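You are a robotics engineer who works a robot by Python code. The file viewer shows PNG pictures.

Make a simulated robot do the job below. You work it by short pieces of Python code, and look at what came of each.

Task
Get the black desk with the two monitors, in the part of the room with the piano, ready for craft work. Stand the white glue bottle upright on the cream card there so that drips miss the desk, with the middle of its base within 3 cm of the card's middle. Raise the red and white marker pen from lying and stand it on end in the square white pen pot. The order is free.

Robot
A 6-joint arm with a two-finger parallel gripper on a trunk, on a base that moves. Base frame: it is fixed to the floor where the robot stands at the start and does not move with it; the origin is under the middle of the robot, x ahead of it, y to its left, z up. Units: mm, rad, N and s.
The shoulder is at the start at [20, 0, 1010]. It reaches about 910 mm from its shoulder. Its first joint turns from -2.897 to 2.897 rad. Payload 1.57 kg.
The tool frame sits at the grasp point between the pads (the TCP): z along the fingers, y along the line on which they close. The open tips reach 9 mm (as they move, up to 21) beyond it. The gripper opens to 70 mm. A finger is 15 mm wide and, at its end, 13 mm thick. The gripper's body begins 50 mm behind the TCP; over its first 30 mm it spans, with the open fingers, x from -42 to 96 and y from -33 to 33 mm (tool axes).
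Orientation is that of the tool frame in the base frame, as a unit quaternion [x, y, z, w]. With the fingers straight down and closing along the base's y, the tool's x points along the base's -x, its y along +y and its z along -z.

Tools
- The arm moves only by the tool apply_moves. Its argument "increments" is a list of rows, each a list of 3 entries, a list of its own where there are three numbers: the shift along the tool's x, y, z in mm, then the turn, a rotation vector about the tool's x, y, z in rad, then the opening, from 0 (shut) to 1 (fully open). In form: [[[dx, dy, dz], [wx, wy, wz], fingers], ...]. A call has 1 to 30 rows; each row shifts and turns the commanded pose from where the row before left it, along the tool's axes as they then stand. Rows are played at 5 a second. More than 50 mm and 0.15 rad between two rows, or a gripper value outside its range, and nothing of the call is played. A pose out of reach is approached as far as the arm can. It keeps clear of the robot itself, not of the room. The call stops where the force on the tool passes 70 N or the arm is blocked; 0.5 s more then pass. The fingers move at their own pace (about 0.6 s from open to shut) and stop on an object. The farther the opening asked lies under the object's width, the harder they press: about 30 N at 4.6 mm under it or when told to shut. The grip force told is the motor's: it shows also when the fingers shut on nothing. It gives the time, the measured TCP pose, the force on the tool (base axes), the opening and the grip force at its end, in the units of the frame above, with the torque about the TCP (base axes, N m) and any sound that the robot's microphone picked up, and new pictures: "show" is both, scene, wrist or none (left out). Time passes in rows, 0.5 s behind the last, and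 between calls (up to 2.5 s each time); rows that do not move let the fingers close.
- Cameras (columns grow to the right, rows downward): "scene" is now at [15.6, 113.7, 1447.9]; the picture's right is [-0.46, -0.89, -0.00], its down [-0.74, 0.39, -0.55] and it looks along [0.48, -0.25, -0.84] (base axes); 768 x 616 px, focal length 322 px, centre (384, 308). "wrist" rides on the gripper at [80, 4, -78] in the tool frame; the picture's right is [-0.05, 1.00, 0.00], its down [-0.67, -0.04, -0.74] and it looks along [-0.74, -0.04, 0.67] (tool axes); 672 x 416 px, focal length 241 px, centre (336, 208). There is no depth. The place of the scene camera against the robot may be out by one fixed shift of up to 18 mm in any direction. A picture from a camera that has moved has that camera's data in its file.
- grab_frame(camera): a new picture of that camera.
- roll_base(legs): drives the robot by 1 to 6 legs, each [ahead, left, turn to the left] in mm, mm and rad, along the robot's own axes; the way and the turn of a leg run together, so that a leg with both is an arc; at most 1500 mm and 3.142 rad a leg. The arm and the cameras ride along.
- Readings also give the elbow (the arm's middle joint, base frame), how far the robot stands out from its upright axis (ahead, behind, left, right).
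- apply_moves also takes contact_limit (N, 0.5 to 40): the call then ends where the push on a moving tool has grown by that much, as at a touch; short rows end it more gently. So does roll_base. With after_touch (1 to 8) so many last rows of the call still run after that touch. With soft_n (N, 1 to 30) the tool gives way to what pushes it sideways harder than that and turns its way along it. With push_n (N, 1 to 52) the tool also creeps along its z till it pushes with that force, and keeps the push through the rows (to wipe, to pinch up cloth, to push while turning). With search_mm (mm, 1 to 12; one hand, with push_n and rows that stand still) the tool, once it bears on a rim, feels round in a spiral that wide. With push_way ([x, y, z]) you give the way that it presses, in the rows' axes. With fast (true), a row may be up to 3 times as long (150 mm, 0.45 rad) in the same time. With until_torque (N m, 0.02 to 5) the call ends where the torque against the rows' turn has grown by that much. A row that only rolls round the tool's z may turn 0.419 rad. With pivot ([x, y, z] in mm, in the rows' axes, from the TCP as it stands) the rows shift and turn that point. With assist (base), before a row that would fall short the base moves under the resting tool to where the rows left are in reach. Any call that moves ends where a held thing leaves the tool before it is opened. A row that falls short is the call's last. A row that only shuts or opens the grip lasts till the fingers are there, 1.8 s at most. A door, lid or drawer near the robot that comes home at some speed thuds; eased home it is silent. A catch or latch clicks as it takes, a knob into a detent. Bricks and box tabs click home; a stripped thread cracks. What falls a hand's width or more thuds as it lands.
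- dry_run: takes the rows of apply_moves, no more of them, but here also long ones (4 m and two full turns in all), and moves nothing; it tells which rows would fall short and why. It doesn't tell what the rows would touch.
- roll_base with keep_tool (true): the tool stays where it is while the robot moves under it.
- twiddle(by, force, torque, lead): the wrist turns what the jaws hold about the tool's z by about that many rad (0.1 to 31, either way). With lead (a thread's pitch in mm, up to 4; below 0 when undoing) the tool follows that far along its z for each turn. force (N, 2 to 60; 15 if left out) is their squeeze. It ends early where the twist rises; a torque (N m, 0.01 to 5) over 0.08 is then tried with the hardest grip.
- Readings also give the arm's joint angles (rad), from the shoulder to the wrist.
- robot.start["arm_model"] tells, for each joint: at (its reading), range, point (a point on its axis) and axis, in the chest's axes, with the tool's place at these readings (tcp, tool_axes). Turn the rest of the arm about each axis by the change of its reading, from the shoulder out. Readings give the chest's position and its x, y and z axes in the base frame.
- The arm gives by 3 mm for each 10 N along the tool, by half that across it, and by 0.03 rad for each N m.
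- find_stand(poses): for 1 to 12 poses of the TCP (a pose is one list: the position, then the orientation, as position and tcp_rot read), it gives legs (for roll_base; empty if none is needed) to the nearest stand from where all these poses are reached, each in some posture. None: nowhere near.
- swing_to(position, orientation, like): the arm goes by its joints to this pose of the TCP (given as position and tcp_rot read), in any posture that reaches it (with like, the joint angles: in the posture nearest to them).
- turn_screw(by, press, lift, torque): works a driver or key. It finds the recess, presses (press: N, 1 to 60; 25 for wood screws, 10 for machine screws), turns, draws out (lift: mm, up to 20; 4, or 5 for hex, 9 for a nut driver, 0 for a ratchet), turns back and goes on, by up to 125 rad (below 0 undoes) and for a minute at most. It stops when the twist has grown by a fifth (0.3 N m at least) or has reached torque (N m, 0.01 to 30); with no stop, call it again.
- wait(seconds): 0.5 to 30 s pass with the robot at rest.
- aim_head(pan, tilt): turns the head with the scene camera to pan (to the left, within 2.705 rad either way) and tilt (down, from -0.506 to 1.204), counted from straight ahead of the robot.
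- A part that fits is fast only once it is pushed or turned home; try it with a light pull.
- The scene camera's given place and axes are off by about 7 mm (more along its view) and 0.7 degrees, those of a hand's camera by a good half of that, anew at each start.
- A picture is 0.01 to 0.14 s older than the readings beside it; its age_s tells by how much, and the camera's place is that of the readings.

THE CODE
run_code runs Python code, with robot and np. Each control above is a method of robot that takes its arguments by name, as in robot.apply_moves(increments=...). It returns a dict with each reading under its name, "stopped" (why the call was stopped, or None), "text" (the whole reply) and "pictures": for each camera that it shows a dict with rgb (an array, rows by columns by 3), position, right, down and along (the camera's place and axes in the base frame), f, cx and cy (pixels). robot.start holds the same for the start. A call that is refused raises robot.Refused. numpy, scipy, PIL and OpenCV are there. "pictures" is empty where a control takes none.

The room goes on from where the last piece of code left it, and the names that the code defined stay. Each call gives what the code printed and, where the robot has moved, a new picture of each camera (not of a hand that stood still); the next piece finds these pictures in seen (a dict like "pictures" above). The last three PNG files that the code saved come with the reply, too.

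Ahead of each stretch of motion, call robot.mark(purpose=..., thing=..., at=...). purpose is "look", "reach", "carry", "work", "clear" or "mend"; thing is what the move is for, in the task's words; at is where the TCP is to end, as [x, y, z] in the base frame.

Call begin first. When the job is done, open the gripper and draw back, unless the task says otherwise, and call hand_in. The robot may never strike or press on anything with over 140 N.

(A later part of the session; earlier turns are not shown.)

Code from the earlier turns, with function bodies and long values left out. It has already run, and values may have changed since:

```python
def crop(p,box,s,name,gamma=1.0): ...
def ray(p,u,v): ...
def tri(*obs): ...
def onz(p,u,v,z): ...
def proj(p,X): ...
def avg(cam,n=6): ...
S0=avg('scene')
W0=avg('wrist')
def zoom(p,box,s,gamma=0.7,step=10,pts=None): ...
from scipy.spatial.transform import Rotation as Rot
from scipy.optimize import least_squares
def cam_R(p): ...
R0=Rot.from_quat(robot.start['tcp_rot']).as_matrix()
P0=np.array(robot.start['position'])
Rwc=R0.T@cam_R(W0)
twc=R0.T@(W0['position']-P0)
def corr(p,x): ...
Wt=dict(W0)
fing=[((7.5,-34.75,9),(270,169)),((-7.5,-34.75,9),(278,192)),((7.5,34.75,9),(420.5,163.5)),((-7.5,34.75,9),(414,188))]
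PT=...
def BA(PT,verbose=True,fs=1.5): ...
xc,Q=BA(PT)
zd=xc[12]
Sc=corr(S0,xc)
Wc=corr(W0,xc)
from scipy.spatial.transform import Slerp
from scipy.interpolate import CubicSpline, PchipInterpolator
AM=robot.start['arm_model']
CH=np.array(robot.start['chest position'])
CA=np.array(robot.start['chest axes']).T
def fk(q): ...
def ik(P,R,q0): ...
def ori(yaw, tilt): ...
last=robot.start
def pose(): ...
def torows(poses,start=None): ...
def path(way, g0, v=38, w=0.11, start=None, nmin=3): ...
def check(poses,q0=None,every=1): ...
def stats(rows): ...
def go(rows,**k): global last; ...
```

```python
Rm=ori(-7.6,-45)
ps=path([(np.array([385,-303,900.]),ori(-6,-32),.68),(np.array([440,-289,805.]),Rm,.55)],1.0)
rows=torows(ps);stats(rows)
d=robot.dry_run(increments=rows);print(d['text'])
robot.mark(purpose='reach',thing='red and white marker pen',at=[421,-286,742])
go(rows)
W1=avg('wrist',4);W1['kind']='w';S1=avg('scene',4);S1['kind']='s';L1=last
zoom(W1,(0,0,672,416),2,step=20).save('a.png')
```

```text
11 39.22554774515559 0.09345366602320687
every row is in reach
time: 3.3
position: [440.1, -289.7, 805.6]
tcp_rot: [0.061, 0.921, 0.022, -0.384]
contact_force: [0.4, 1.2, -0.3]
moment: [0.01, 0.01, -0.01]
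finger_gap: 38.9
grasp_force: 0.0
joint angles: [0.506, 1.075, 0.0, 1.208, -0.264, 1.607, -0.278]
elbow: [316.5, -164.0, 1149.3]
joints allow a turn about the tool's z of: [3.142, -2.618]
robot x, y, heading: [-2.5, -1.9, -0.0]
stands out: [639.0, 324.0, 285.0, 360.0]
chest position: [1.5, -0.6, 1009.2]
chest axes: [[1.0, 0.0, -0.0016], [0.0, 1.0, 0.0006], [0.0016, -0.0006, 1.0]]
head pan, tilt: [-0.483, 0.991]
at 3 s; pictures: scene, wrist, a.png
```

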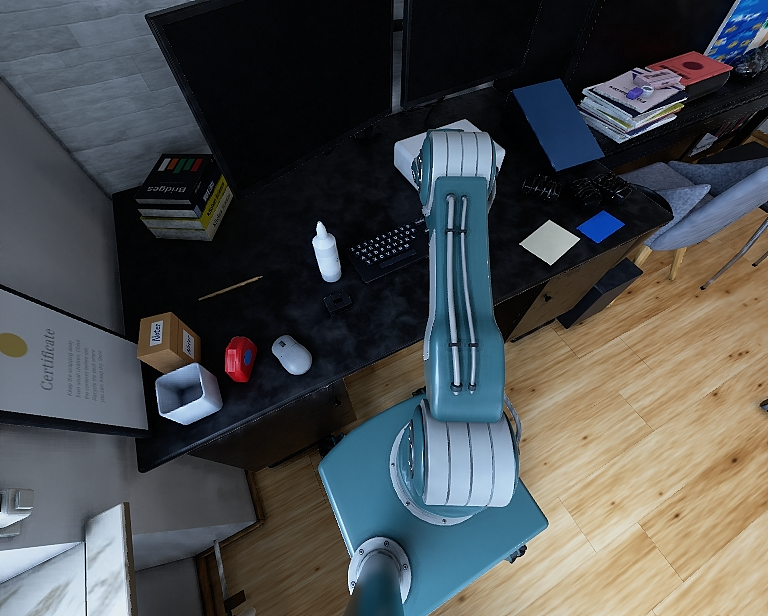

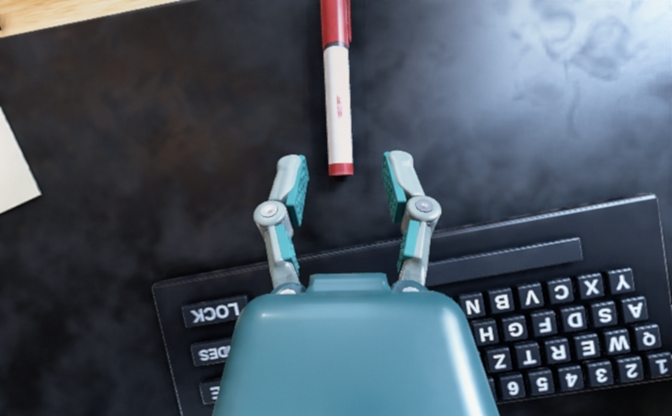

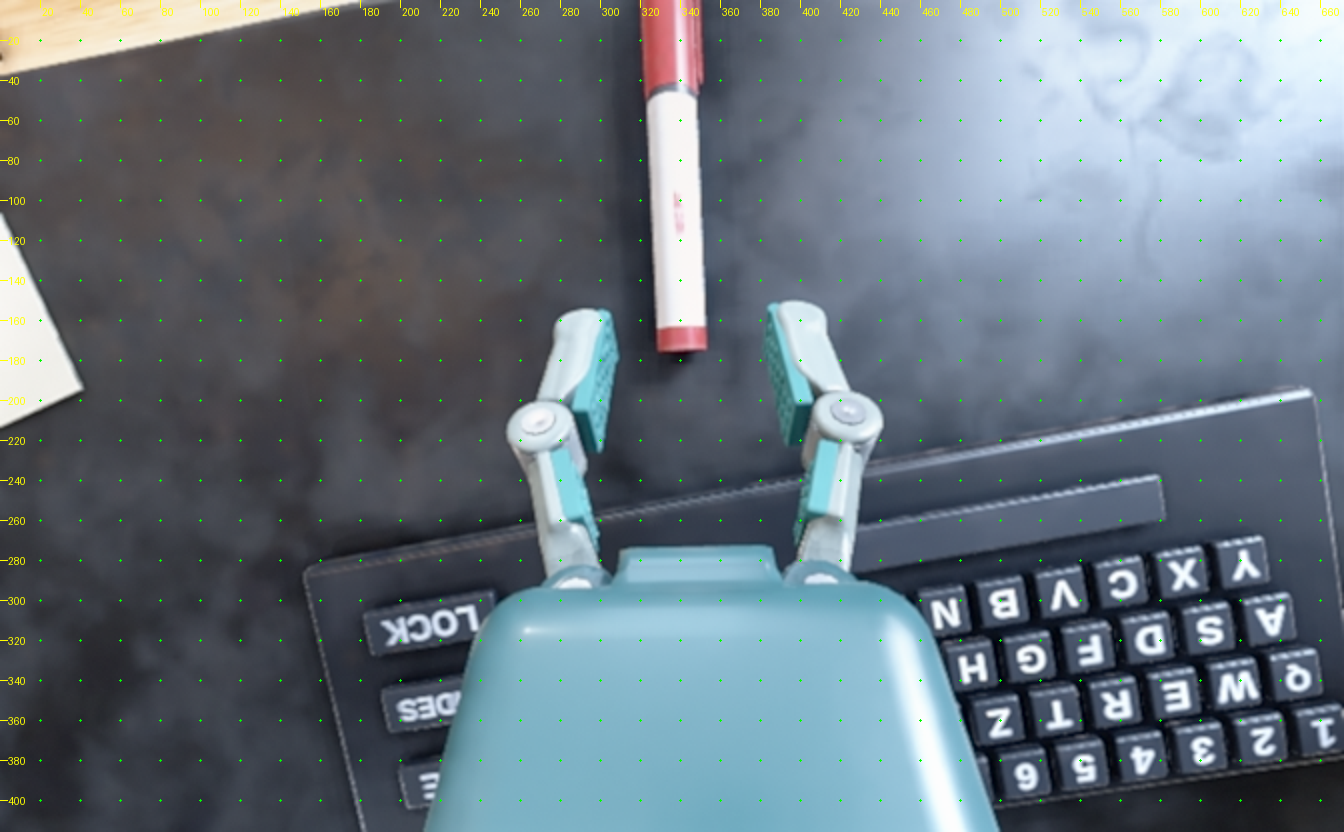

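```python
zoom(S1,(500,195,640,285),8).save('a.png')
zoom(W1,(270,20,430,240),5).save('b.png')
PT['cardL'][2].append((W1,42,194.5))
PT['kb1'][2].append((W1,151.5,286.5));PT['kb2'][2].append((W1,656.5,194.5))
PT['lock'][2].append((W1,215,312))
PT['mkmid'][2].append((W1,335.8,47))
PT['mktail'][2].append((W1,340.6,169))
xc,Q=BA(PT)
```

```text
cost 12.337088502254474 scene [14.  11.9 17.5] [-1.55 -0.51  0.16] wrist [-2.7  2.8  0.5] [-0.14 -0.06 -0.13] desk 735.4 1.3 -0.2
cardL [ 400.5 -528.1  735.8] [1.3 1.5 1.2] [[0.0, 0.1], [0.2, 0.3], [-0.1, -0.1]]
cardT [ 435.6 -674.6  735.9] [2.5 2.2 1.3] [[-0.3, -0.0], [-0.1, -0.1]]
cardN [ 295.7 -552.5  735.9] [1.6 1.6 1.3] [[-0.0, 0.0]]
cardR [ 330.6 -698.8  735.9] [2.2 2.4 1.3] [[-0.0, 0.0]]
mkcap [ 299.7 -273.8  744.8] [1.3 1.1 1.9] [[0.3, 0.3], [0.1, 0.2]]
mkmid [ 339.9 -279.4  746.3] [0.9 0.6 1.2] [[0.3, -0.5], [0.5, -0.4], [-0.1, 0.1]]
mktail [ 422.8 -290.   745.8] [0.9 0.6 1.6] [[0.4, -0.0], [0.4, -0.4], [-0.0, 0.2]]
gluetip [551.5 -15.  922. ] [2.6 2.  1.9] [[-0.0, 0.2], [-0.0, 0.1]]
pena [630.7 320.3 739.8] [3.9 4.1 2. ] [[-0.1, -0.1], [-0.0, -0.2]]
penb [629.1 150.5 738.1] [3.4 2.9 2. ] [[0.2, -0.4], [0.3, -0.1]]
kb1 [ 485.4 -446.9  743.7] [1.2 1.6 1.8] [[-0.1, 0.1], [-0.2, 0.4], [0.0, -0.1]]
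kb2 [476.4 -80.6 744.1] [1.2 1.6 1.4] [[-0.2, -0.1], [-0.1, 0.2], [-0.0, -0.1]]
lock [ 509.5 -397.2  750.6] [1.3 1.4 2.1] [[-0.2, 0.1], [-0.2, 0.0], [0.0, -0.0]]
front [ 600.1 -394.5  750.2] [3.6 1.9 3. ] [[-0.2, 0.3], [-0.2, 0.1]]
book [821.3 246.5 739.5] [5.3 4.1 2.6] [[-0.1, 0.1], [-0.2, -0.1]]
[array([0.2, 0.4]), array([-0.4,  0.2]), array([-0.3, -0.2]), array([ 0. , -0.8])]
at 3 s; pictures: a.png, b.png
```

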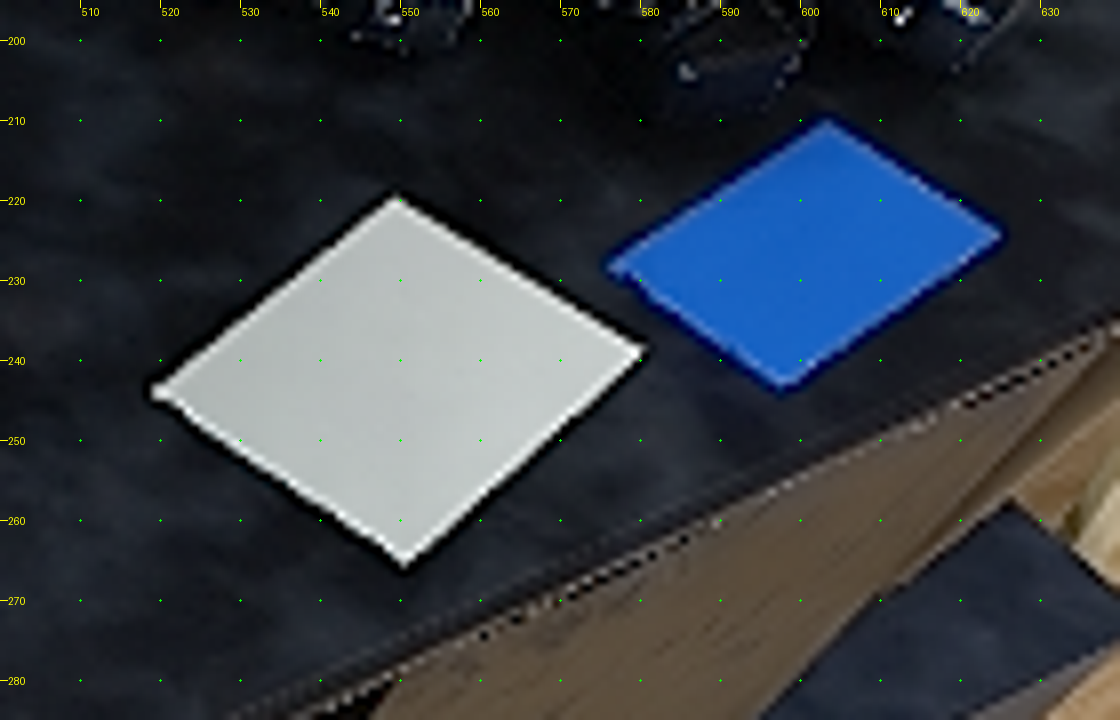

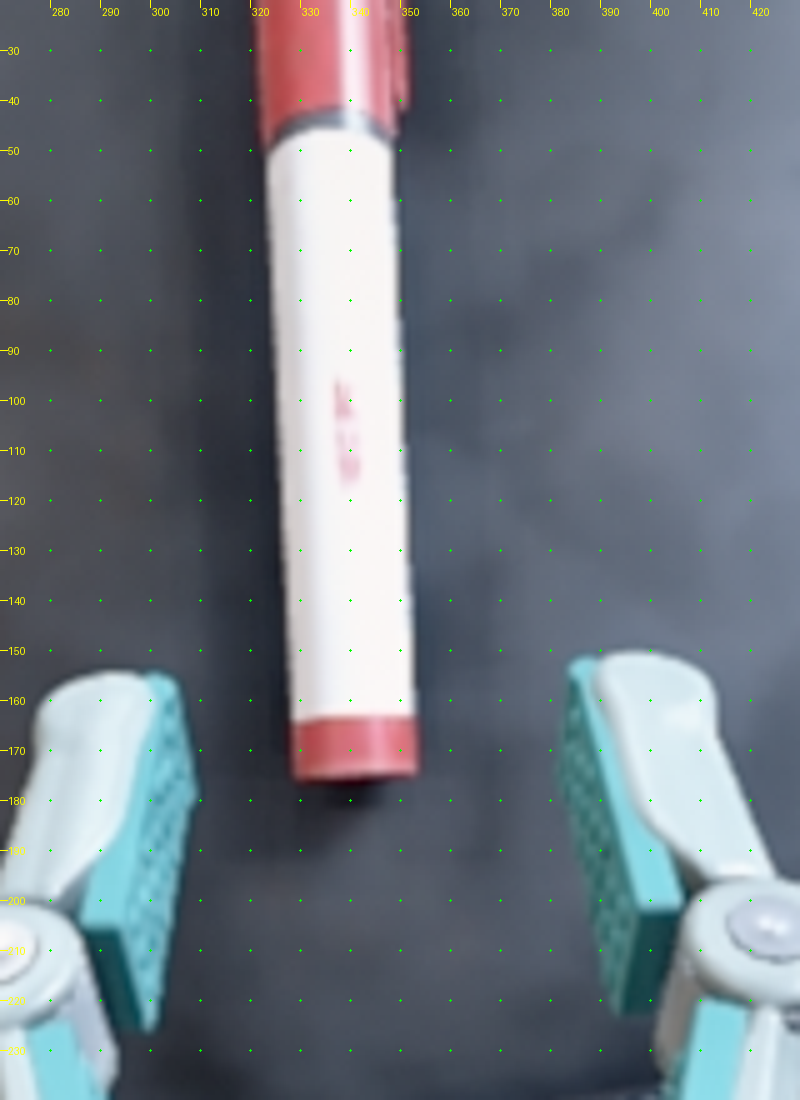

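```python
PT['cardN'][2].append((S1,550.6,266.2));PT['cardR'][2].append((S1,581.3,238.6))
PT['cardL'][2].append((S1,518.4,243.8));PT['cardT'][2].append((S1,549.3,219.2))
xc,Q=BA(PT,verbose=False);zd=xc[12];print(xc[:14].round(3))
wt=corr(Wt,xc)
def ony(p,u,v,y):
    o,d=ray(p,u,v);return (o+d*(y-o[1])/d[1]).round(1)
def onx(p,u,v,x):
    o,d=ray(p,u,v);return (o+d*(x-o[0])/d[0]).round(1)
for uv,x in [((304.5,155),7.5),((309.5,179),-7.5),((384,152),7.5),((381.5,176),-7.5),((291.5,204.5),7.5),((301,226),-7.5),((398,201.5),7.5),((393,223),-7.5)]: print(uv,onx(wt,*uv,x))
W1c=corr(W1,xc);Sc=corr(S0,xc)
a=[onz(W1c,*uv,zd+10) for uv in [(323.3,52),(348.6,52),(328.5,175.3),(353.6,174.3)]];print(a)
A=(a[0]+a[1])/2;B=(a[2]+a[3])/2;print(A,B,np.degrees(np.arctan2(*(B-A)[[1,0]])))
print('cap end',onz(corr(W0,xc),407.8,104.5,zd+10))
print('card',np.mean([Q[k] for k in('cardL','cardT','cardN','cardR')],0),'glue',Q['gluetip'],onz(Sc,331.3,274,zd))
for n,uv in {'base NR':(224,408),'base NL':(185,426.5),'base FR':(217,375)}.items(): print(n,onz(Sc,*uv,zd))
for h in (80,85,90):
    print(h,[onz(Sc,*uv,zd+h)[:2].tolist() for uv in [(205.5,397),(159,415),(198,360),(153.5,379)]])
```

```text
[ 1.43800e+01  1.15190e+01  1.71490e+01 -2.80000e-02 -9.00000e-03
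  3.00000e-03 -2.73400e+00  2.73800e+00  5.57000e-01 -3.00000e-03
 -1.00000e-03 -2.00000e-03  7.35361e+02 -2.33000e-01]
(304.5, 155) [  7.5 -19.4  18.9]
(309.5, 179) [ -7.5 -18.9  18.1]
(384, 152) [ 7.5 19.6 18.6]
(381.5, 176) [-7.5 19.6 18.3]
(291.5, 204.5) [  7.5 -21.7 -14.2]
(301, 226) [ -7.5 -20.4 -13.7]
(398, 201.5) [  7.5  20.8 -14.5]
(393, 223) [ -7.5  20.8 -13.6]
[array([ 340.9, -288.4,  745.4]), array([ 344.3, -271.1,  745.4]), array([ 425.6, -299.2,  745.4]), array([ 427.9, -281.4,  745.4])]
[ 342.6  -279.75  745.4 ] [ 426.75 -290.3   745.4 ] -7.145965444682344
cap end [ 286.6 -274.8  745.4]
card [ 365.68423688 -613.54597612  735.83016998] glue [551.43779493 -15.08112365 922.02778188] [551.6 -13.8 735.4]
base NR [327.1 326.7 735.4]
base NL [326.7 407.2 735.4]
base FR [408.2 323.9 735.4]
80 [[327.8, 327.4], [333.9, 411.5], [412.5, 325.6], [412.5, 411.7]]
85 [[325.2, 325.6], [331.3, 408.9], [409.2, 323.7], [409.2, 409.2]]
90 [[322.6, 323.7], [328.6, 406.4], [405.9, 321.9], [405.9, 406.6]]
at 3 s; pictures: none, as the robot has not moved
```

```python
Rm=ori(-7.15,-45);G=np.array([411,-288.3,757.8])
ps=path([(G,Rm,.5)],.55,v=20)
ps+=[(G,Rm,.5),(G,Rm,.15),(G,Rm,.15)]
rows=torows(ps);stats(rows)
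robot.mark(purpose='reach',thing='red and white marker pen',at=G.tolist())
go(rows)
W2=avg('wrist',3);W2['kind']='w';L2=last
zoom(W2,(240,0,450,260),4).save('a.png')
```

```text
8 13.653330889506362 0.002202554780229677
time: 6.0
position: [411.6, -287.3, 758.8]
tcp_rot: [0.057, 0.922, 0.025, -0.381]
contact_force: [0.4, 0.4, 1.4]
mean force: [-0.08, -0.05, 0.82]
moment: [-0.04, -0.06, -0.03]
finger_gap: 16.8
grasp_force: 30.3
joint angles: [0.525, 1.101, 0.0, 1.318, -0.279, 1.468, -0.265]
elbow: [314.5, -170.8, 1137.8]
joints allow a turn about the tool's z of: [3.142, -2.618]
robot x, y, heading: [-2.5, -1.9, -0.0]
stands out: [609.0, 325.0, 285.0, 357.0]
chest position: [1.4, -0.6, 1009.2]
chest axes: [[1.0, 0.0, -0.0015], [0.0, 1.0, 0.0006], [0.0015, -0.0006, 1.0]]
head pan, tilt: [-0.483, 0.991]
at 6 s; pictures: scene, wrist, a.png
```

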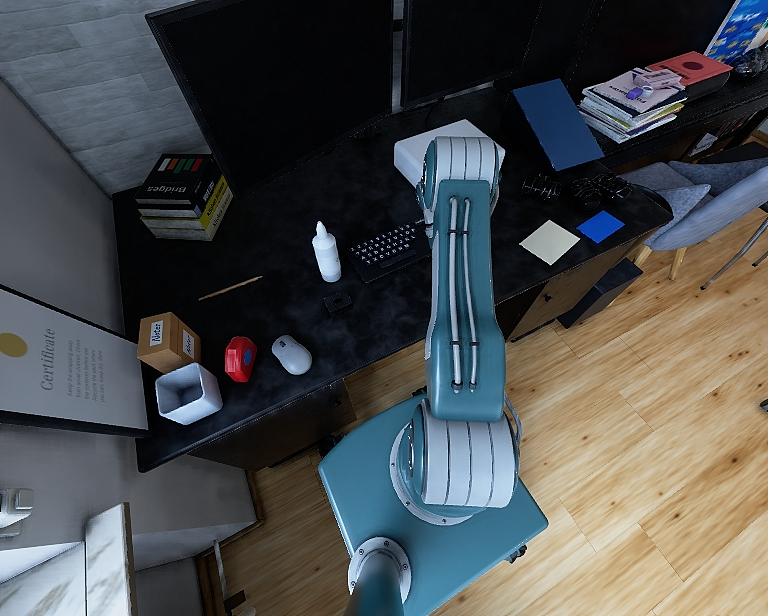

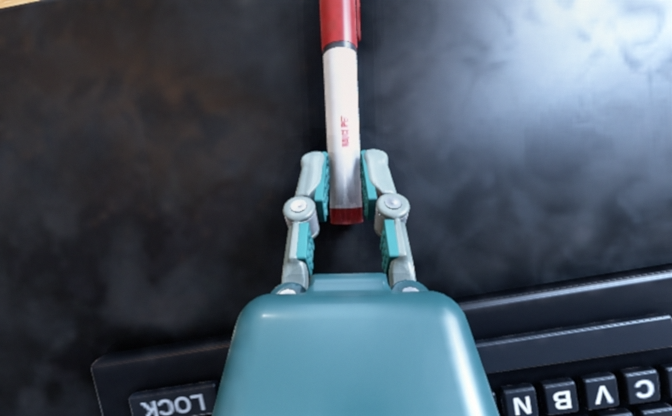

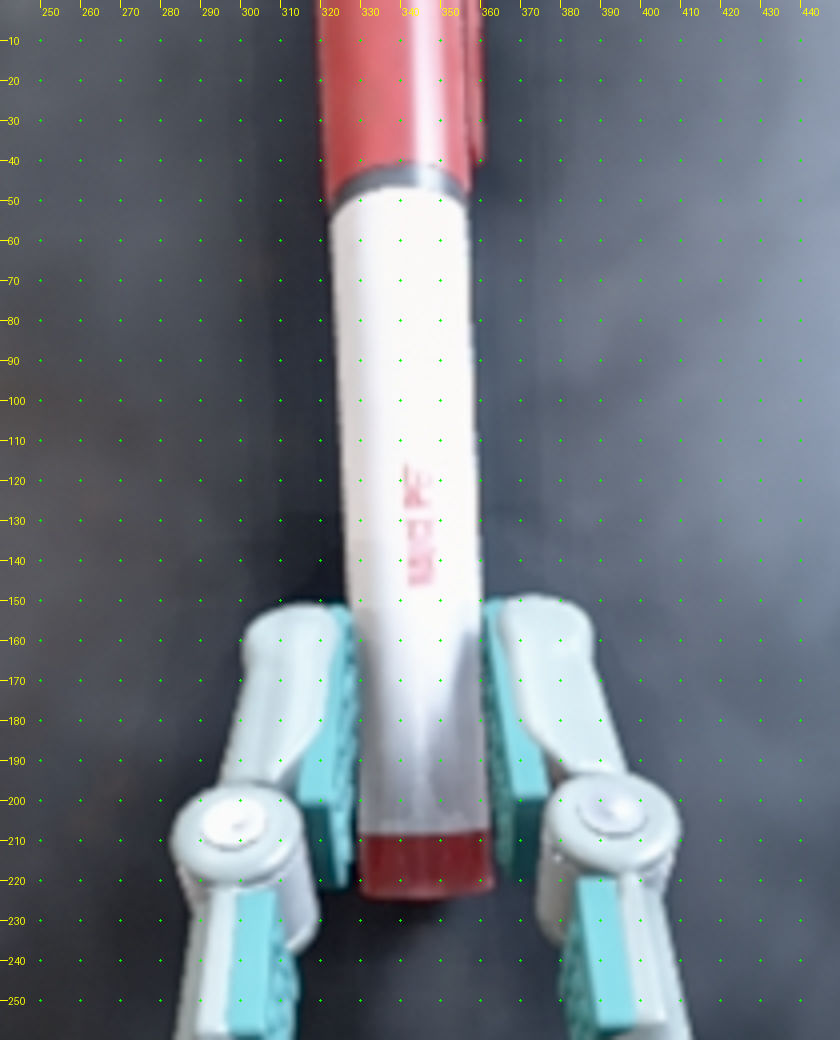

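```python
W2c=corr(W2,xc);P2,R2=pose()
a=[onz(W2c,*uv,zd+10) for uv in [(322.4,55),(357.2,54),(330,223),(363.6,221.3)]];print(a)
A=(a[0]+a[1])/2;B=(a[2]+a[3])/2;m=(A-B)/np.linalg.norm(A-B);print(A,B,m)
tail_t=R2.T@(B-P2);m_t=R2.T@m;tip_t=tail_t+139*m_t;print(tail_t,m_t,tip_t)
J1=np.array([20.5,0])
def pol(r,az,z): return np.array([J1[0]+r*np.cos(np.radians(az)),J1[1]+r*np.sin(np.radians(az)),z])
way=[(np.array([412,-284,815.]),ori(-7,-44),.15),(np.array([425,-190,925.]),ori(-4,-26),.15),(pol(440,2,980),ori(8,-3),.15),(pol(455,31,990),ori(31,17),.15)]
psA=path(way,.15,v=42)
rows=torows(psA);stats(rows);q=check(psA,every=2)
Rf=ori(46,52)
way2=[(pol(470,41,985),ori(41,36),.15),(pol(472,46,970),Rf,.15),(pol(455,46,865),Rf,.15)]
psB=path(way2,.15,start=psA[-1][:2]);check(psB,q)
print(robot.dry_run(increments=torows(psA+psB)[:30])['text'])
print([(P+R@tip_t).round() for P,R,g in psA+psB])
```

```text
[array([ 342.3, -286.6,  745.4]), array([ 344.9, -269.5,  745.4]), array([ 425.9, -296.2,  745.4]), array([ 427.7, -278.9,  745.4])]
[ 343.6  -278.05  745.4 ] [ 426.8  -287.55  745.4 ] [-0.99354421  0.11344555  0.        ]
[-20.16677383   1.6050485   -1.17794427] [ 0.70815189 -0.01089943  0.705976  ] [7.82663386e+01 9.00272652e-02 9.69527191e+01]
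18 44.17633227909814 0.09407291926995716
0 [ 412. -287.  774.] [ 0.52  1.08  0.    1.33 -0.28  1.48 -0.27] 0.0 elb [ 312. -169. 1148.] wr [ 545. -304.  909.]
2 [ 413. -277.  839.] [ 0.51  0.9   0.    1.43 -0.26  1.48 -0.29] 0.0 elb [ 288. -151. 1205.] wr [ 537. -291.  985.]
4 [ 421. -221.  905.] [ 0.43  0.66  0.    1.62 -0.18  1.37 -0.27] 0.0 elb [ 249. -106. 1273.] wr [ 518. -229. 1069.]
6 [ 432. -156.  941.] [ 0.32  0.49  0.    1.76 -0.1   1.26 -0.24] 0.0 elb [ 213.  -64. 1312.] wr [ 502. -159. 1118.]
8 [449. -79. 965.] [ 0.17  0.37  0.    1.83 -0.04  1.16 -0.19] 0.0 elb [ 186.  -28. 1333.] wr [ 492.  -79. 1151.]
10 [460.   1. 979.] [-0.01  0.29  0.    1.9  -0.01  1.03 -0.11] 0.0 elb [1.610e+02 1.000e+00 1.345e+03] wr [ 475.    3. 1169.]
12 [456.  78. 985.] [-0.17  0.23  0.    1.96  0.02  0.9  -0.1 ] 0.0 elb [ 139.   20. 1353.] wr [ 447.   74. 1175.]
14 [439. 156. 989.] [-0.35  0.18  0.    2.02  0.04  0.76 -0.07] 0.0 elb [ 118.   35. 1359.] wr [ 410.  141. 1177.]
16 [415. 223. 990.] [-0.51  0.16  0.    2.07  0.01  0.64 -0.02] 0.0 elb [ 102.   46. 1361.] wr [ 370.  196. 1174.]
17 [411. 234. 990.] [-0.54  0.15  0.    2.07 -0.    0.62  0.  ] 0.0 elb [ 100.   48. 1362.] wr [ 363.  206. 1173.]
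0 [407. 244. 990.] [-0.56  0.15  0.    2.09  0.    0.57  0.  ] 0.0 elb [  97.   48. 1362.] wr [ 355.  210. 1171.]
1 [399. 262. 989.] [-0.6   0.13  0.    2.13  0.01  0.48  0.01] 0.0 elb [  91.   48. 1363.] wr [ 338.  219. 1165.]
2 [389. 284. 988.] [-0.66  0.12  0.    2.17  0.    0.35  0.01] 0.0 elb [  85.   49. 1364.] wr [ 317.  228. 1156.]
3 [379. 302. 986.] [-0.7   0.11  0.    2.22  0.    0.21  0.01] 0.0 elb [  80.   50. 1365.] wr [ 298.  234. 1145.]
4 [369. 318. 983.] [-0.74  0.11  0.    2.28 -0.03  0.06  0.03] 0.0 elb [  77.   52. 1365.] wr [ 279.  236. 1131.]
5 [358. 332. 979.] [-0.78  0.12  0.    2.33  0.07 -0.1  -0.06] 0.0 elb [  77.   56. 1365.] wr [ 260.  237. 1113.]
6 [349. 339. 971.] [-0.8   0.14  0.    2.39  0.01 -0.29 -0.01] 0.0 elb [  81.   63. 1363.] wr [ 245.  233. 1091.]
7 [344. 339. 952.] [-0.81  0.18  0.    2.42  0.02 -0.37 -0.01] 0.0 elb [  91.   75. 1359.] wr [ 239.  231. 1070.]
8 [339. 336. 914.] [-0.82  0.28  0.    2.46  0.02 -0.51 -0.01] 0.0 elb [ 115.  100. 1347.] wr [ 234.  228. 1032.]
9 [337. 331. 881.] [-0.81  0.38  0.    2.47  0.01 -0.62 -0.  ] 0.0 elb [ 138.  123. 1331.] wr [232. 222. 998.]
10 [337. 327. 865.] [-0.8   0.43  0.    2.48  0.   -0.68  0.  ] 0.0 elb [ 150.  134. 1323.] wr [232. 219. 983.]
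every row is in reach
[array([ 289., -272.,  760.]), array([ 289., -270.,  789.]), array([ 291., -263.,  817.]), array([ 297., -241.,  841.]), array([ 304., -211.,  861.]), array([ 313., -181.,  872.]), array([ 323., -152.,  879.]), array([ 336., -119.,  884.]), array([351., -83., 888.]), array([364., -46., 889.]), array([375.,  -9., 888.]), array([381.,  26., 886.]), array([384.,  61., 884.]), array([385.,  97., 882.]), array([382., 134., 880.]), array([378., 172., 877.]), array([373., 199., 875.]), array([371., 210., 874.]), array([371., 221., 873.]), array([371., 244., 870.]), array([370., 271., 865.]), array([370., 296., 862.]), array([370., 319., 859.]), array([368., 342., 855.]), array([368., 359., 849.]), array([363., 359., 831.]), array([359., 356., 793.]), array([357., 351., 759.]), array([356., 348., 744.])]
at 6 s; pictures: scene, wrist
```

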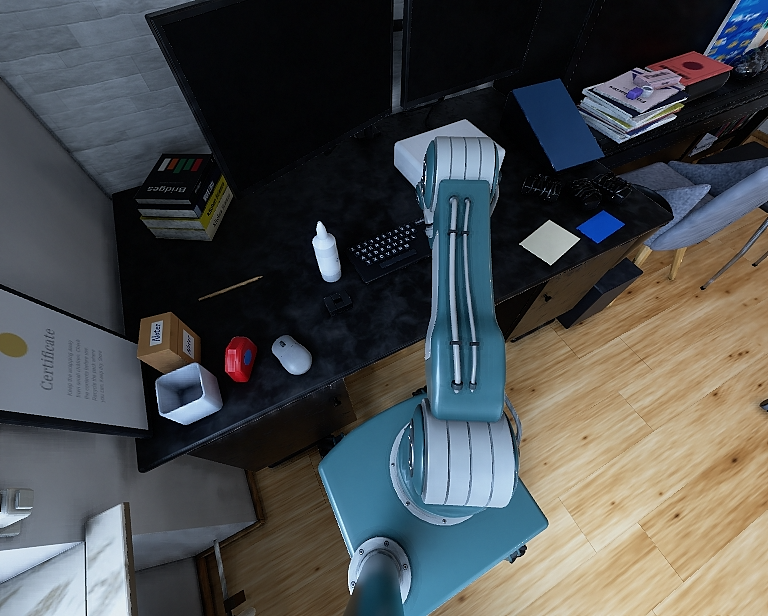

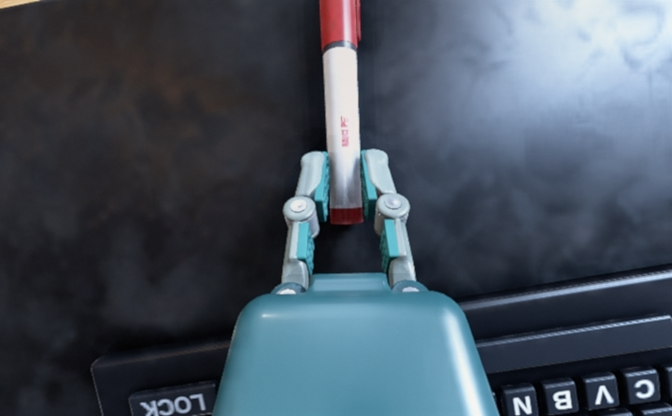

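```python
way=[(np.array([412,-284,815.]),ori(-7,-44),.15),(np.array([425,-190,920.]),ori(-4,-26),.15),(pol(440,2,975),ori(8,-3),.15),(pol(462,33,982),ori(33,18),.15)]
psA=path(way,.15,v=42);rows=torows(psA);stats(rows)
robot.mark(purpose='carry',thing='red and white marker pen',at=[337,329,860])
go(rows)
W3=avg('wrist',4);W3['kind']='w';L3=last
zoom(W3,(0,0,672,416),2,step=20).save('a.png')
```

```text
18 45.03089661071514 0.09550767818117308
time: 7.9
position: [426.5, -180.2, 925.0]
tcp_rot: [0.027, 0.976, 0.008, -0.216]
contact_force: [0.3, -0.4, -0.4]
moment: [0.01, -0.01, 0.0]
finger_gap: 10.0
grasp_force: 0.0
joint angles: [0.367, 0.548, 0.0, 1.716, -0.131, 1.299, -0.248]
elbow: [229.2, -79.0, 1297.4]
joints allow a turn about the tool's z of: [3.142, -2.618]
robot x, y, heading: [-2.5, -2.2, -0.0]
stands out: [568.0, 324.0, 286.0, 285.0]
chest position: [1.2, -0.5, 1009.2]
chest axes: [[1.0, 0.0003, -0.0013], [-0.0003, 1.0, 0.0002], [0.0013, -0.0002, 1.0]]
head pan, tilt: [-0.483, 0.991]
stopped in row 8: the held thing left the tool; the commanded pose is now the measured one
at 8 s; pictures: scene, wrist, a.png
```

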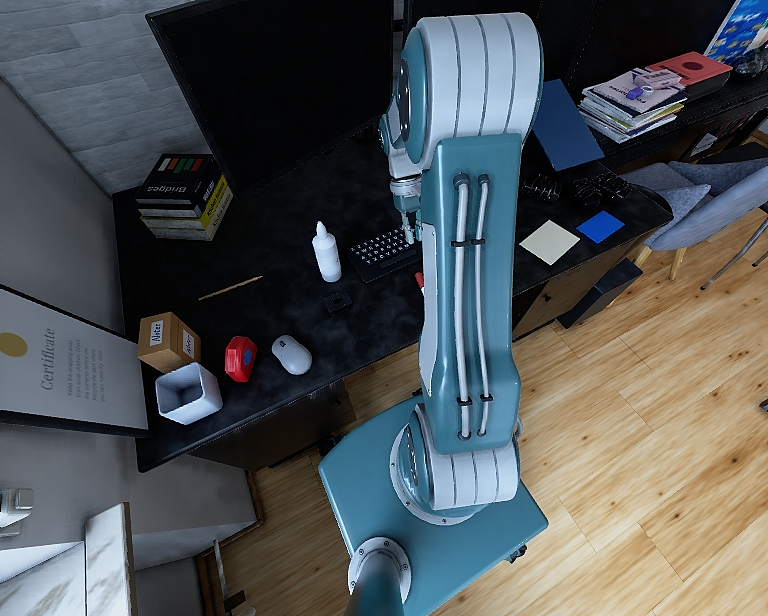

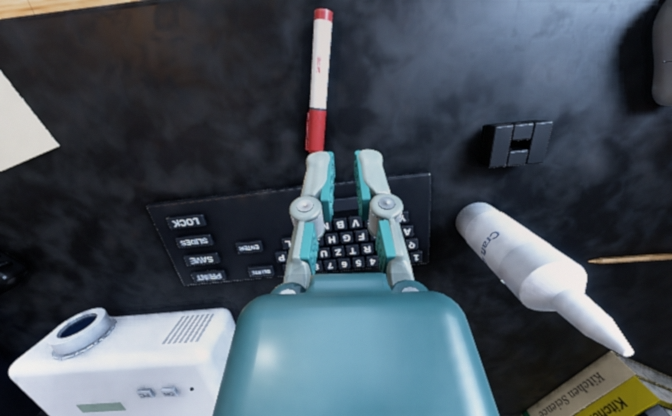

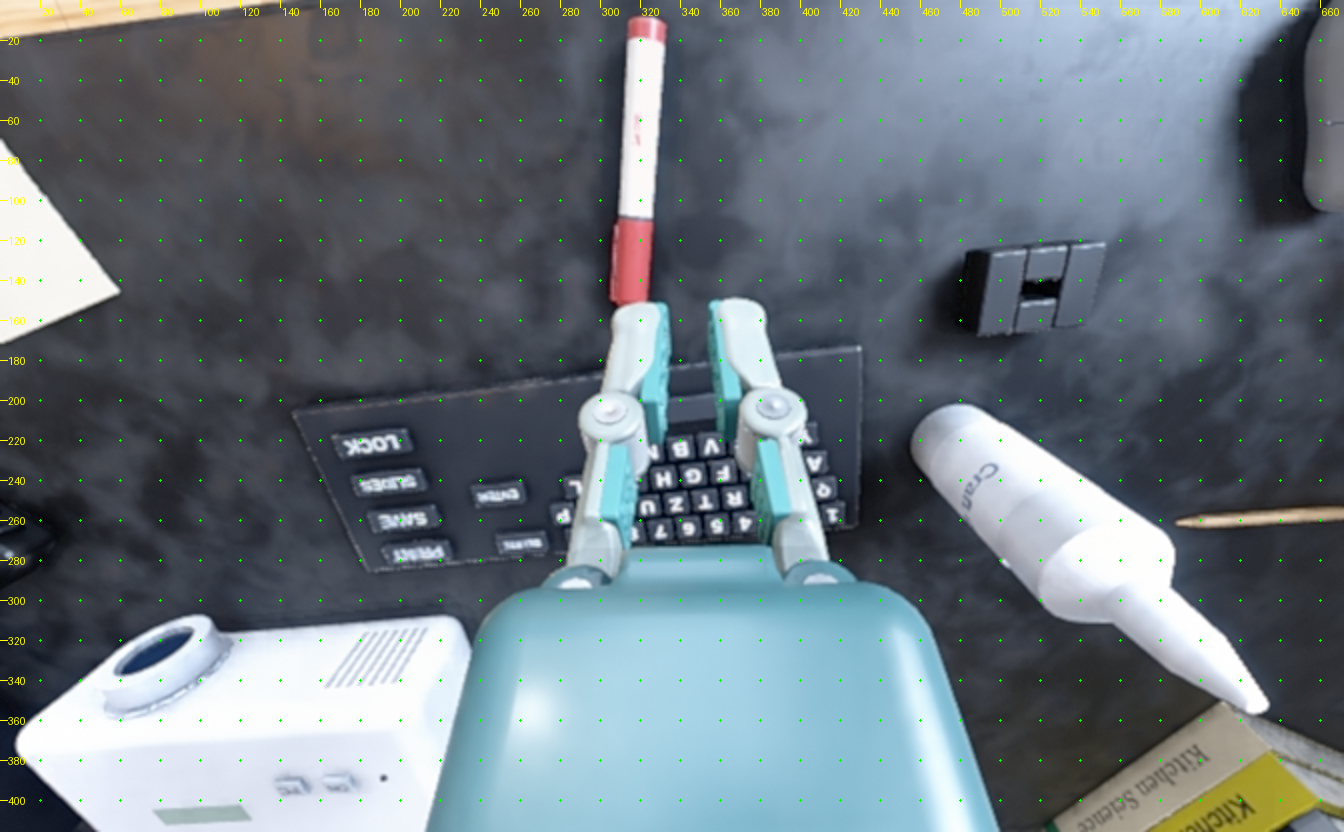

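```python
zoom(W3,(285,0,375,175),7,gamma=.9).save('a.png')
zoom(W2,(70,330,260,416),6).save('b.png')
zoom(W3,(0,120,220,300),5).save('c.png')
PT['cardL'][2].append((W3,60.7,145.7))
PT['kb1'][2].append((W3,146,205.5));PT['kb2'][2].append((W3,430.5,173));PT['lock'][2].append((W3,186,222))
PT['kb1'][2].append((W2,90.5,361))
PT['gluetip'][2].append((W3,629,352.5));PT['penb'][2].append((W3,587,261.5));PT['book'][2].append((W3,612,350.5));PT['front'][2].append((W3,209,276.5))
xc2,Q2=BA(PT)
```

```text
cost 32.250681736875414 scene [11.6  9.9 17.1] [-1.65 -0.35  0.31] wrist [-2.7  2.9 -0.4] [-0.12 -0.12 -0.04] desk 735.7 1.2 -0.4
cardL [ 400.1 -528.9  736.1] [1.  1.2 1.1] [[0.0, -0.1], [0.0, 0.4], [0.1, -0.0], [0.1, 0.0], [-0.2, -0.1]]
cardT [ 434.2 -675.   736.2] [1.9 1.9 1.3] [[-0.3, -0.1], [-0.2, -0.2], [-0.2, -0.0]]
cardN [ 295.  -552.6  736.2] [1.3 1.3 1.3] [[0.1, 0.0], [0.2, -0.0]]
cardR [ 329.8 -699.5  736.2] [1.6 1.9 1.3] [[-0.1, 0.2], [-0.2, 0.4]]
mkcap [ 299.5 -273.7  745. ] [1.3 1.  1.9] [[0.3, 0.3], [0.1, 0.3]]
mkmid [ 339.6 -279.3  746.6] [0.8 0.6 1.1] [[0.3, -0.4], [0.6, -0.4], [-0.1, 0.2]]
mktail [ 422.8 -290.   746. ] [0.8 0.6 1.5] [[0.3, -0.0], [0.4, -0.4], [-0.1, 0.2]]
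gluetip [550.6 -14.8 924.5] [1.7 1.6 1.5] [[-0.2, 0.0], [1.4, 0.9], [-0.4, -0.1]]
pena [631.5 319.5 740.6] [2.4 3.  2. ] [[-0.1, 0.1], [-0.1, -0.2]]
penb [631.1 149.4 737.6] [1.9 2.2 1.9] [[0.3, -0.5], [-0.7, -0.1], [0.6, -0.2]]
kb1 [ 486.5 -451.5  738.6] [1.1 1.6 1.7] [[0.2, 0.5], [-1.9, -0.9], [1.2, -0.6], [1.3, -0.1], [-0.9, 0.7]]
kb2 [476.8 -80.7 744.7] [0.8 1.  1.2] [[-0.3, -0.1], [-0.0, 0.3], [-0.1, -0.2], [0.0, 0.1]]
lock [ 509.8 -398.   750.7] [1.1 1.2 2. ] [[-0.3, -0.1], [-0.3, 0.2], [-0.0, 0.1], [0.1, -0.4]]
front [ 599.9 -395.4  750.8] [2.  1.6 2.4] [[-0.2, 0.1], [-0.3, 0.3], [0.1, -0.2]]
book [824.  244.8 738.1] [3.4 3.1 2.3] [[0.1, 0.2], [-1.3, -0.4], [0.5, 0.1]]
[array([0.7, 0.7]), array([0.1, 0.3]), array([-0.9, -0.1]), array([-0.4, -0.9])]
at 8 s; pictures: a.png, b.png, c.png
```

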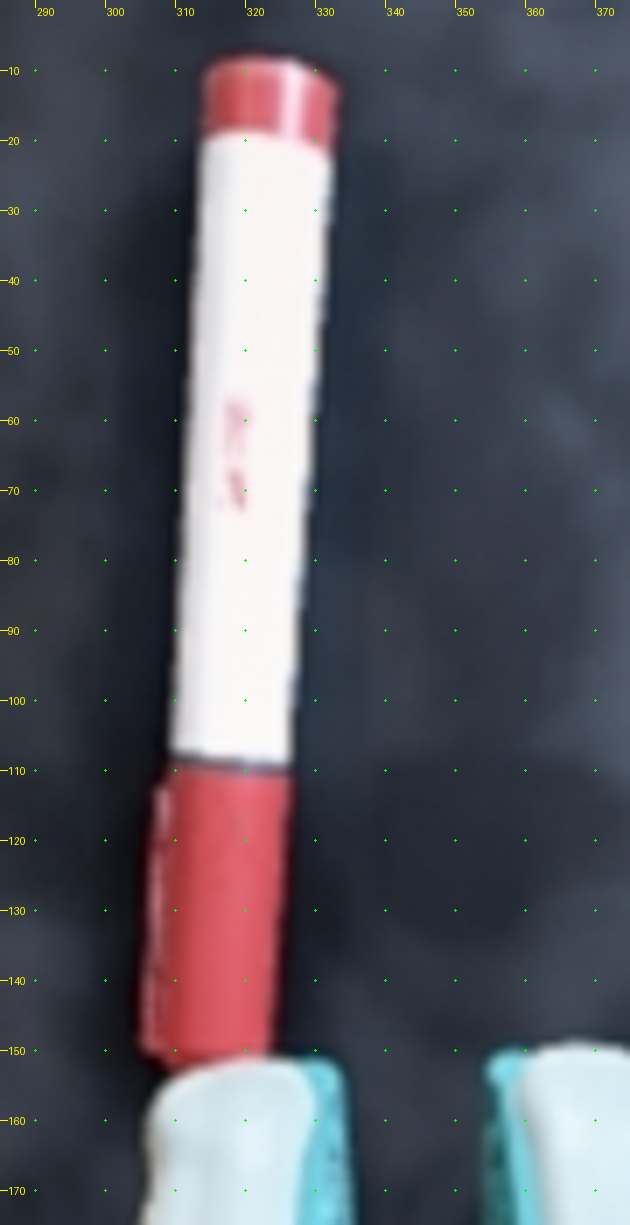

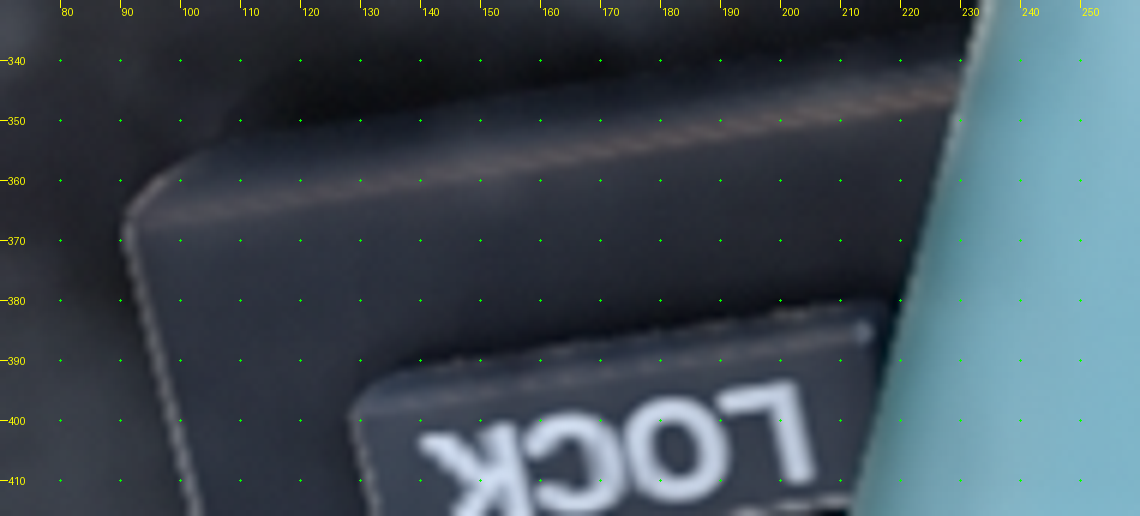

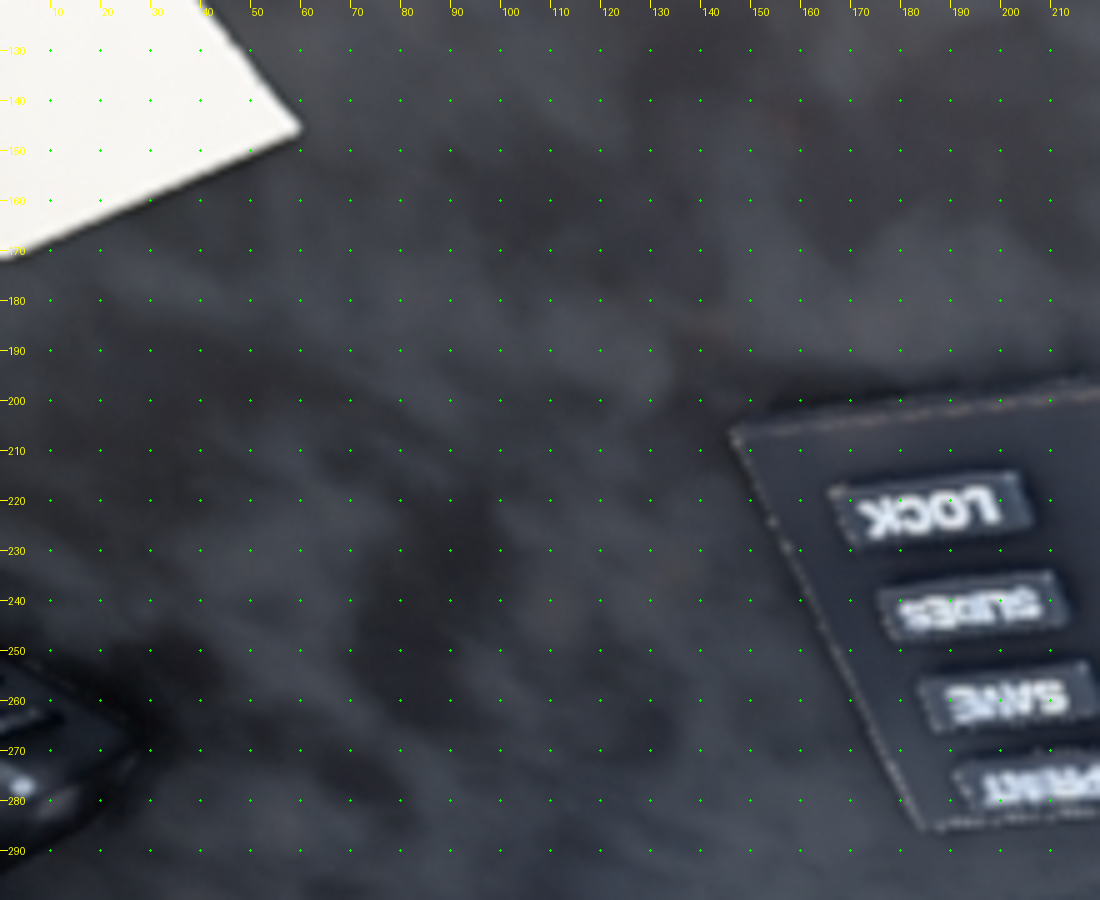

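```python
PT['kb1'][2][-1]=(W2,90,366.5)
PT['lock'][2].append((W2,173,405))
xc,Q=BA(PT);zd=xc[12]
W3c=corr(W3,xc)
a=[onz(W3c,*uv,zd+9.5) for uv in [(314,12),(333.2,13),(309.3,107.5),(326.6,109),(323.5,150),(305,149),(306.7,112)]]
for x in a:print(x)
A=(a[0]+a[1])/2;B=(a[2]+a[3])/2;print(A,B,np.linalg.norm(B-A),np.degrees(np.arctan2(*(B-A)[[1,0]])))
Wn=avg('wrist',2);print(np.abs(Wn['rgb']-W3['rgb'])[:160,290:350].max())
wt=corr(Wt,xc)
print([onx(wt,*uv,7.5) for uv in [(333,152),(355,151)]])
Sn=avg('scene',3)
zoom(Sn,(360,150,460,310),7).save('a.png')
zoom(W0,(395,150,500,270),9,gamma=1).save('b.png')
```

```text
cost 37.123898918189525 scene [14.  10.3 16.6] [-1.65 -0.54  0.26] wrist [-2.9  2.3  0. ] [-0.21  0.02 -0.06] desk 735.7 1.2 0.1
cardL [ 400.2 -527.4  736.1] [1.  1.2 1.1] [[-0.0, -0.0], [0.3, 0.4], [0.2, 0.2], [0.0, 0.1], [-0.5, -0.3]]
cardT [ 434.6 -673.6  736.3] [1.9 1.9 1.3] [[-0.3, -0.1], [-0.2, -0.2], [-0.1, -0.1]]
cardN [ 295.4 -551.7  736.2] [1.2 1.3 1.3] [[0.1, 0.0], [0.2, -0.0]]
cardR [ 330.3 -698.1  736.2] [1.6 1.9 1.3] [[-0.1, 0.2], [-0.1, 0.4]]
mkcap [ 299.5 -273.3  745. ] [1.3 1.  1.9] [[0.3, 0.3], [0.1, 0.3]]
mkmid [ 339.6 -279.1  746.6] [0.8 0.6 1.1] [[0.4, -0.5], [0.4, -0.4], [-0.0, 0.1]]
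mktail [ 422.5 -289.8  746.2] [0.8 0.6 1.5] [[0.5, -0.1], [0.2, -0.5], [0.1, 0.2]]
gluetip [550.2 -14.5 924.4] [1.7 1.6 1.5] [[-0.1, 0.1], [0.9, 0.7], [-0.3, -0.0]]
pena [630.7 320.9 741.2] [2.5 3.  2. ] [[-0.2, 0.1], [-0.2, -0.2]]
penb [630.9 150.5 737.7] [1.9 2.2 1.9] [[0.3, -0.5], [-1.0, -0.2], [0.7, -0.2]]
kb1 [ 485.9 -447.2  742.4] [1.  1.3 1.5] [[-0.3, 0.1], [-0.5, 0.2], [1.5, 0.4], [1.1, 0.4], [-1.8, -0.6]]
kb2 [476.4 -80.3 744.6] [0.8 1.  1.2] [[-0.2, -0.1], [-0.3, 0.1], [-0.0, -0.1], [0.1, -0.0]]
lock [ 510.6 -397.8  748.3] [1.1 1.  1.6] [[-0.4, 0.2], [-0.6, -0.5], [1.7, 0.3], [0.8, -0.6], [-1.4, 0.0]]
front [ 599.6 -394.2  751.1] [2.  1.6 2.4] [[-0.1, 0.1], [-0.3, 0.2], [0.1, -0.1]]
book [824.3 246.6 738.3] [3.4 3.2 2.3] [[0.0, 0.1], [-1.6, -0.5], [0.6, 0.0]]
[array([0.6, 0.9]), array([0. , 0.5]), array([-0.8,  0.2]), array([-0.4, -0.6])]
[ 306.  -198.8  745.2]
[ 308.8 -180.6  745.2]
[ 389.1 -215.6  745.2]
[ 392.6 -196.9  745.2]
[ 436.3 -205.8  745.2]
[ 433.  -227.2  745.2]
[ 393.3 -219.1  745.2]
[ 307.4 -189.7  745.2] [ 390.85 -206.25  745.2 ] 85.07529018463592 -11.217477400603387
5.25
[array([ 7.5, -5.4, 21.2]), array([ 7.5,  5.6, 21.2])]
at 8 s; pictures: a.png, b.png
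```

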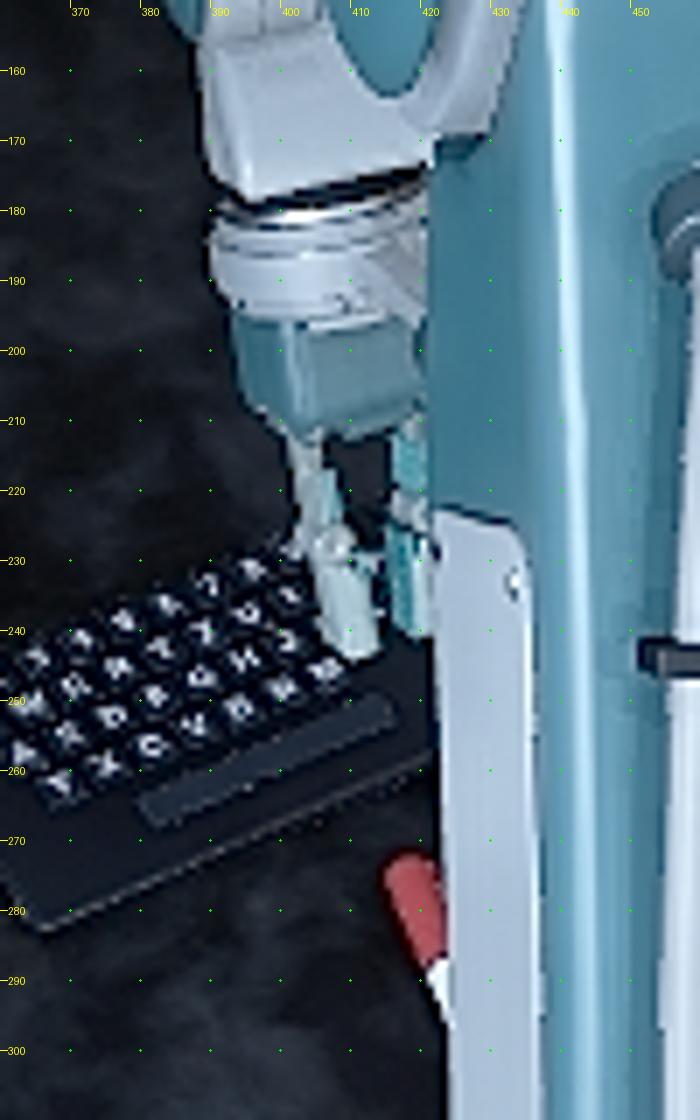

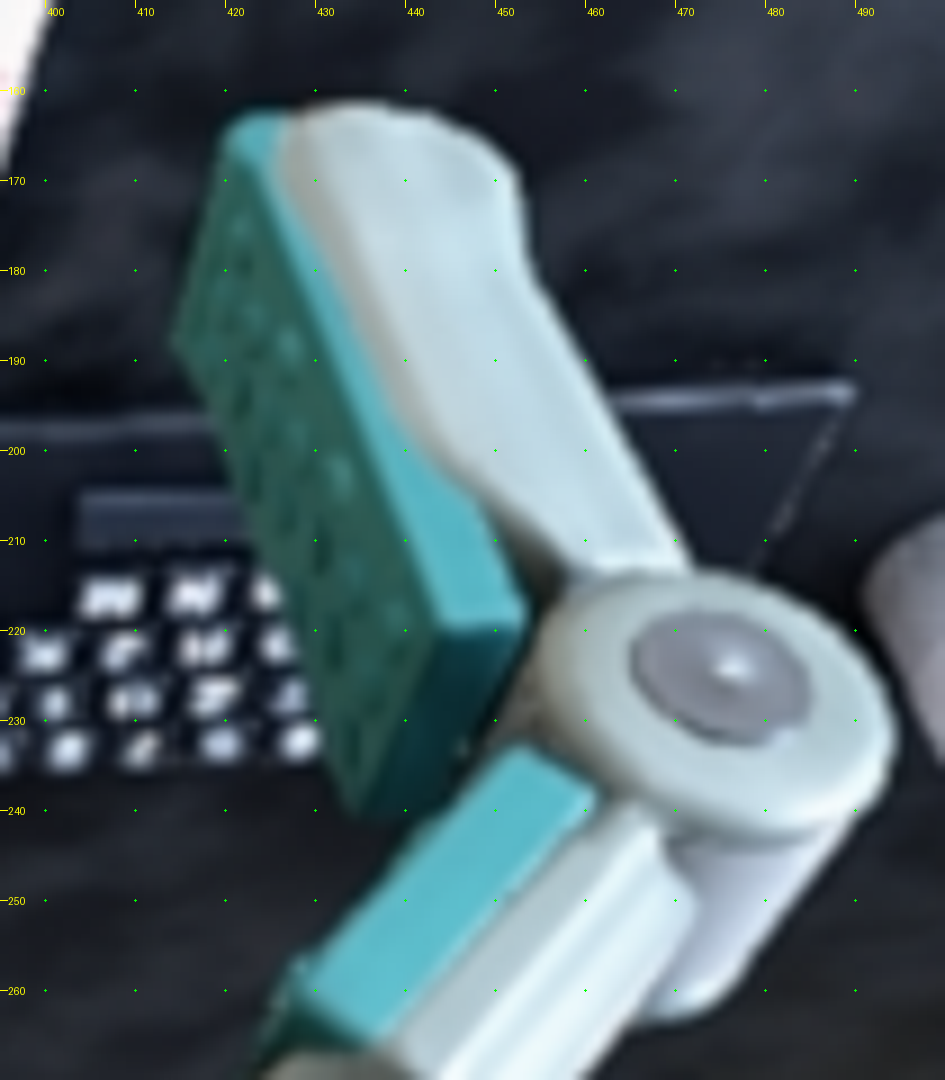

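```python
hd=-11.2;ud=np.array([np.cos(np.radians(hd)),np.sin(np.radians(hd)),0])
Cg=np.array([307.4,-189.7,745.4])+100*ud+np.array([-0.2,-0.9,0])
aT=22;Rm=ori(hd,-aT)
G=Cg+ud*12.8*np.tan(np.radians(aT))+[0,0,12.8];print(Cg,G)
Gp=G+[0,0,9]
ps=path([(G+[6,5,90],ori(-9,-23),.5),(Gp,Rm,.5)],.15,v=36)
rows=torows(ps);stats(rows)
robot.mark(purpose='mend',thing='red and white marker pen',at=G.round(1).tolist())
go(rows)
W4=avg('wrist',3);W4['kind']='w';L4=last
zoom(W4,(240,0,450,260),4).save('a.png')
```

```text
[ 405.29551553 -210.02343512  745.4       ] [ 410.36856013 -211.027925    758.2       ]
7 31.87372184635658 0.04176721621417427
time: 9.8
position: [408.9, -213.5, 765.9]
tcp_rot: [0.097, 0.976, 0.015, -0.192]
contact_force: [-0.2, -0.4, -0.8]
moment: [-0.03, -0.04, 0.01]
finger_gap: 35.3
grasp_force: 0.0
joint angles: [0.457, 0.822, 0.0, 1.765, -0.129, 0.932, -0.164]
elbow: [281.4, -127.9, 1228.7]
joints allow a turn about the tool's z of: [3.142, -2.793]
robot x, y, heading: [-2.5, -1.9, -0.0]
stands out: [542.0, 324.0, 285.0, 285.0]
chest position: [1.3, -0.3, 1009.2]
chest axes: [[1.0, 0.0, -0.0014], [0.0, 1.0, 0.0003], [0.0014, -0.0003, 1.0]]
head pan, tilt: [-0.483, 0.991]
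at 10 s; pictures: scene, wrist, a.png
```

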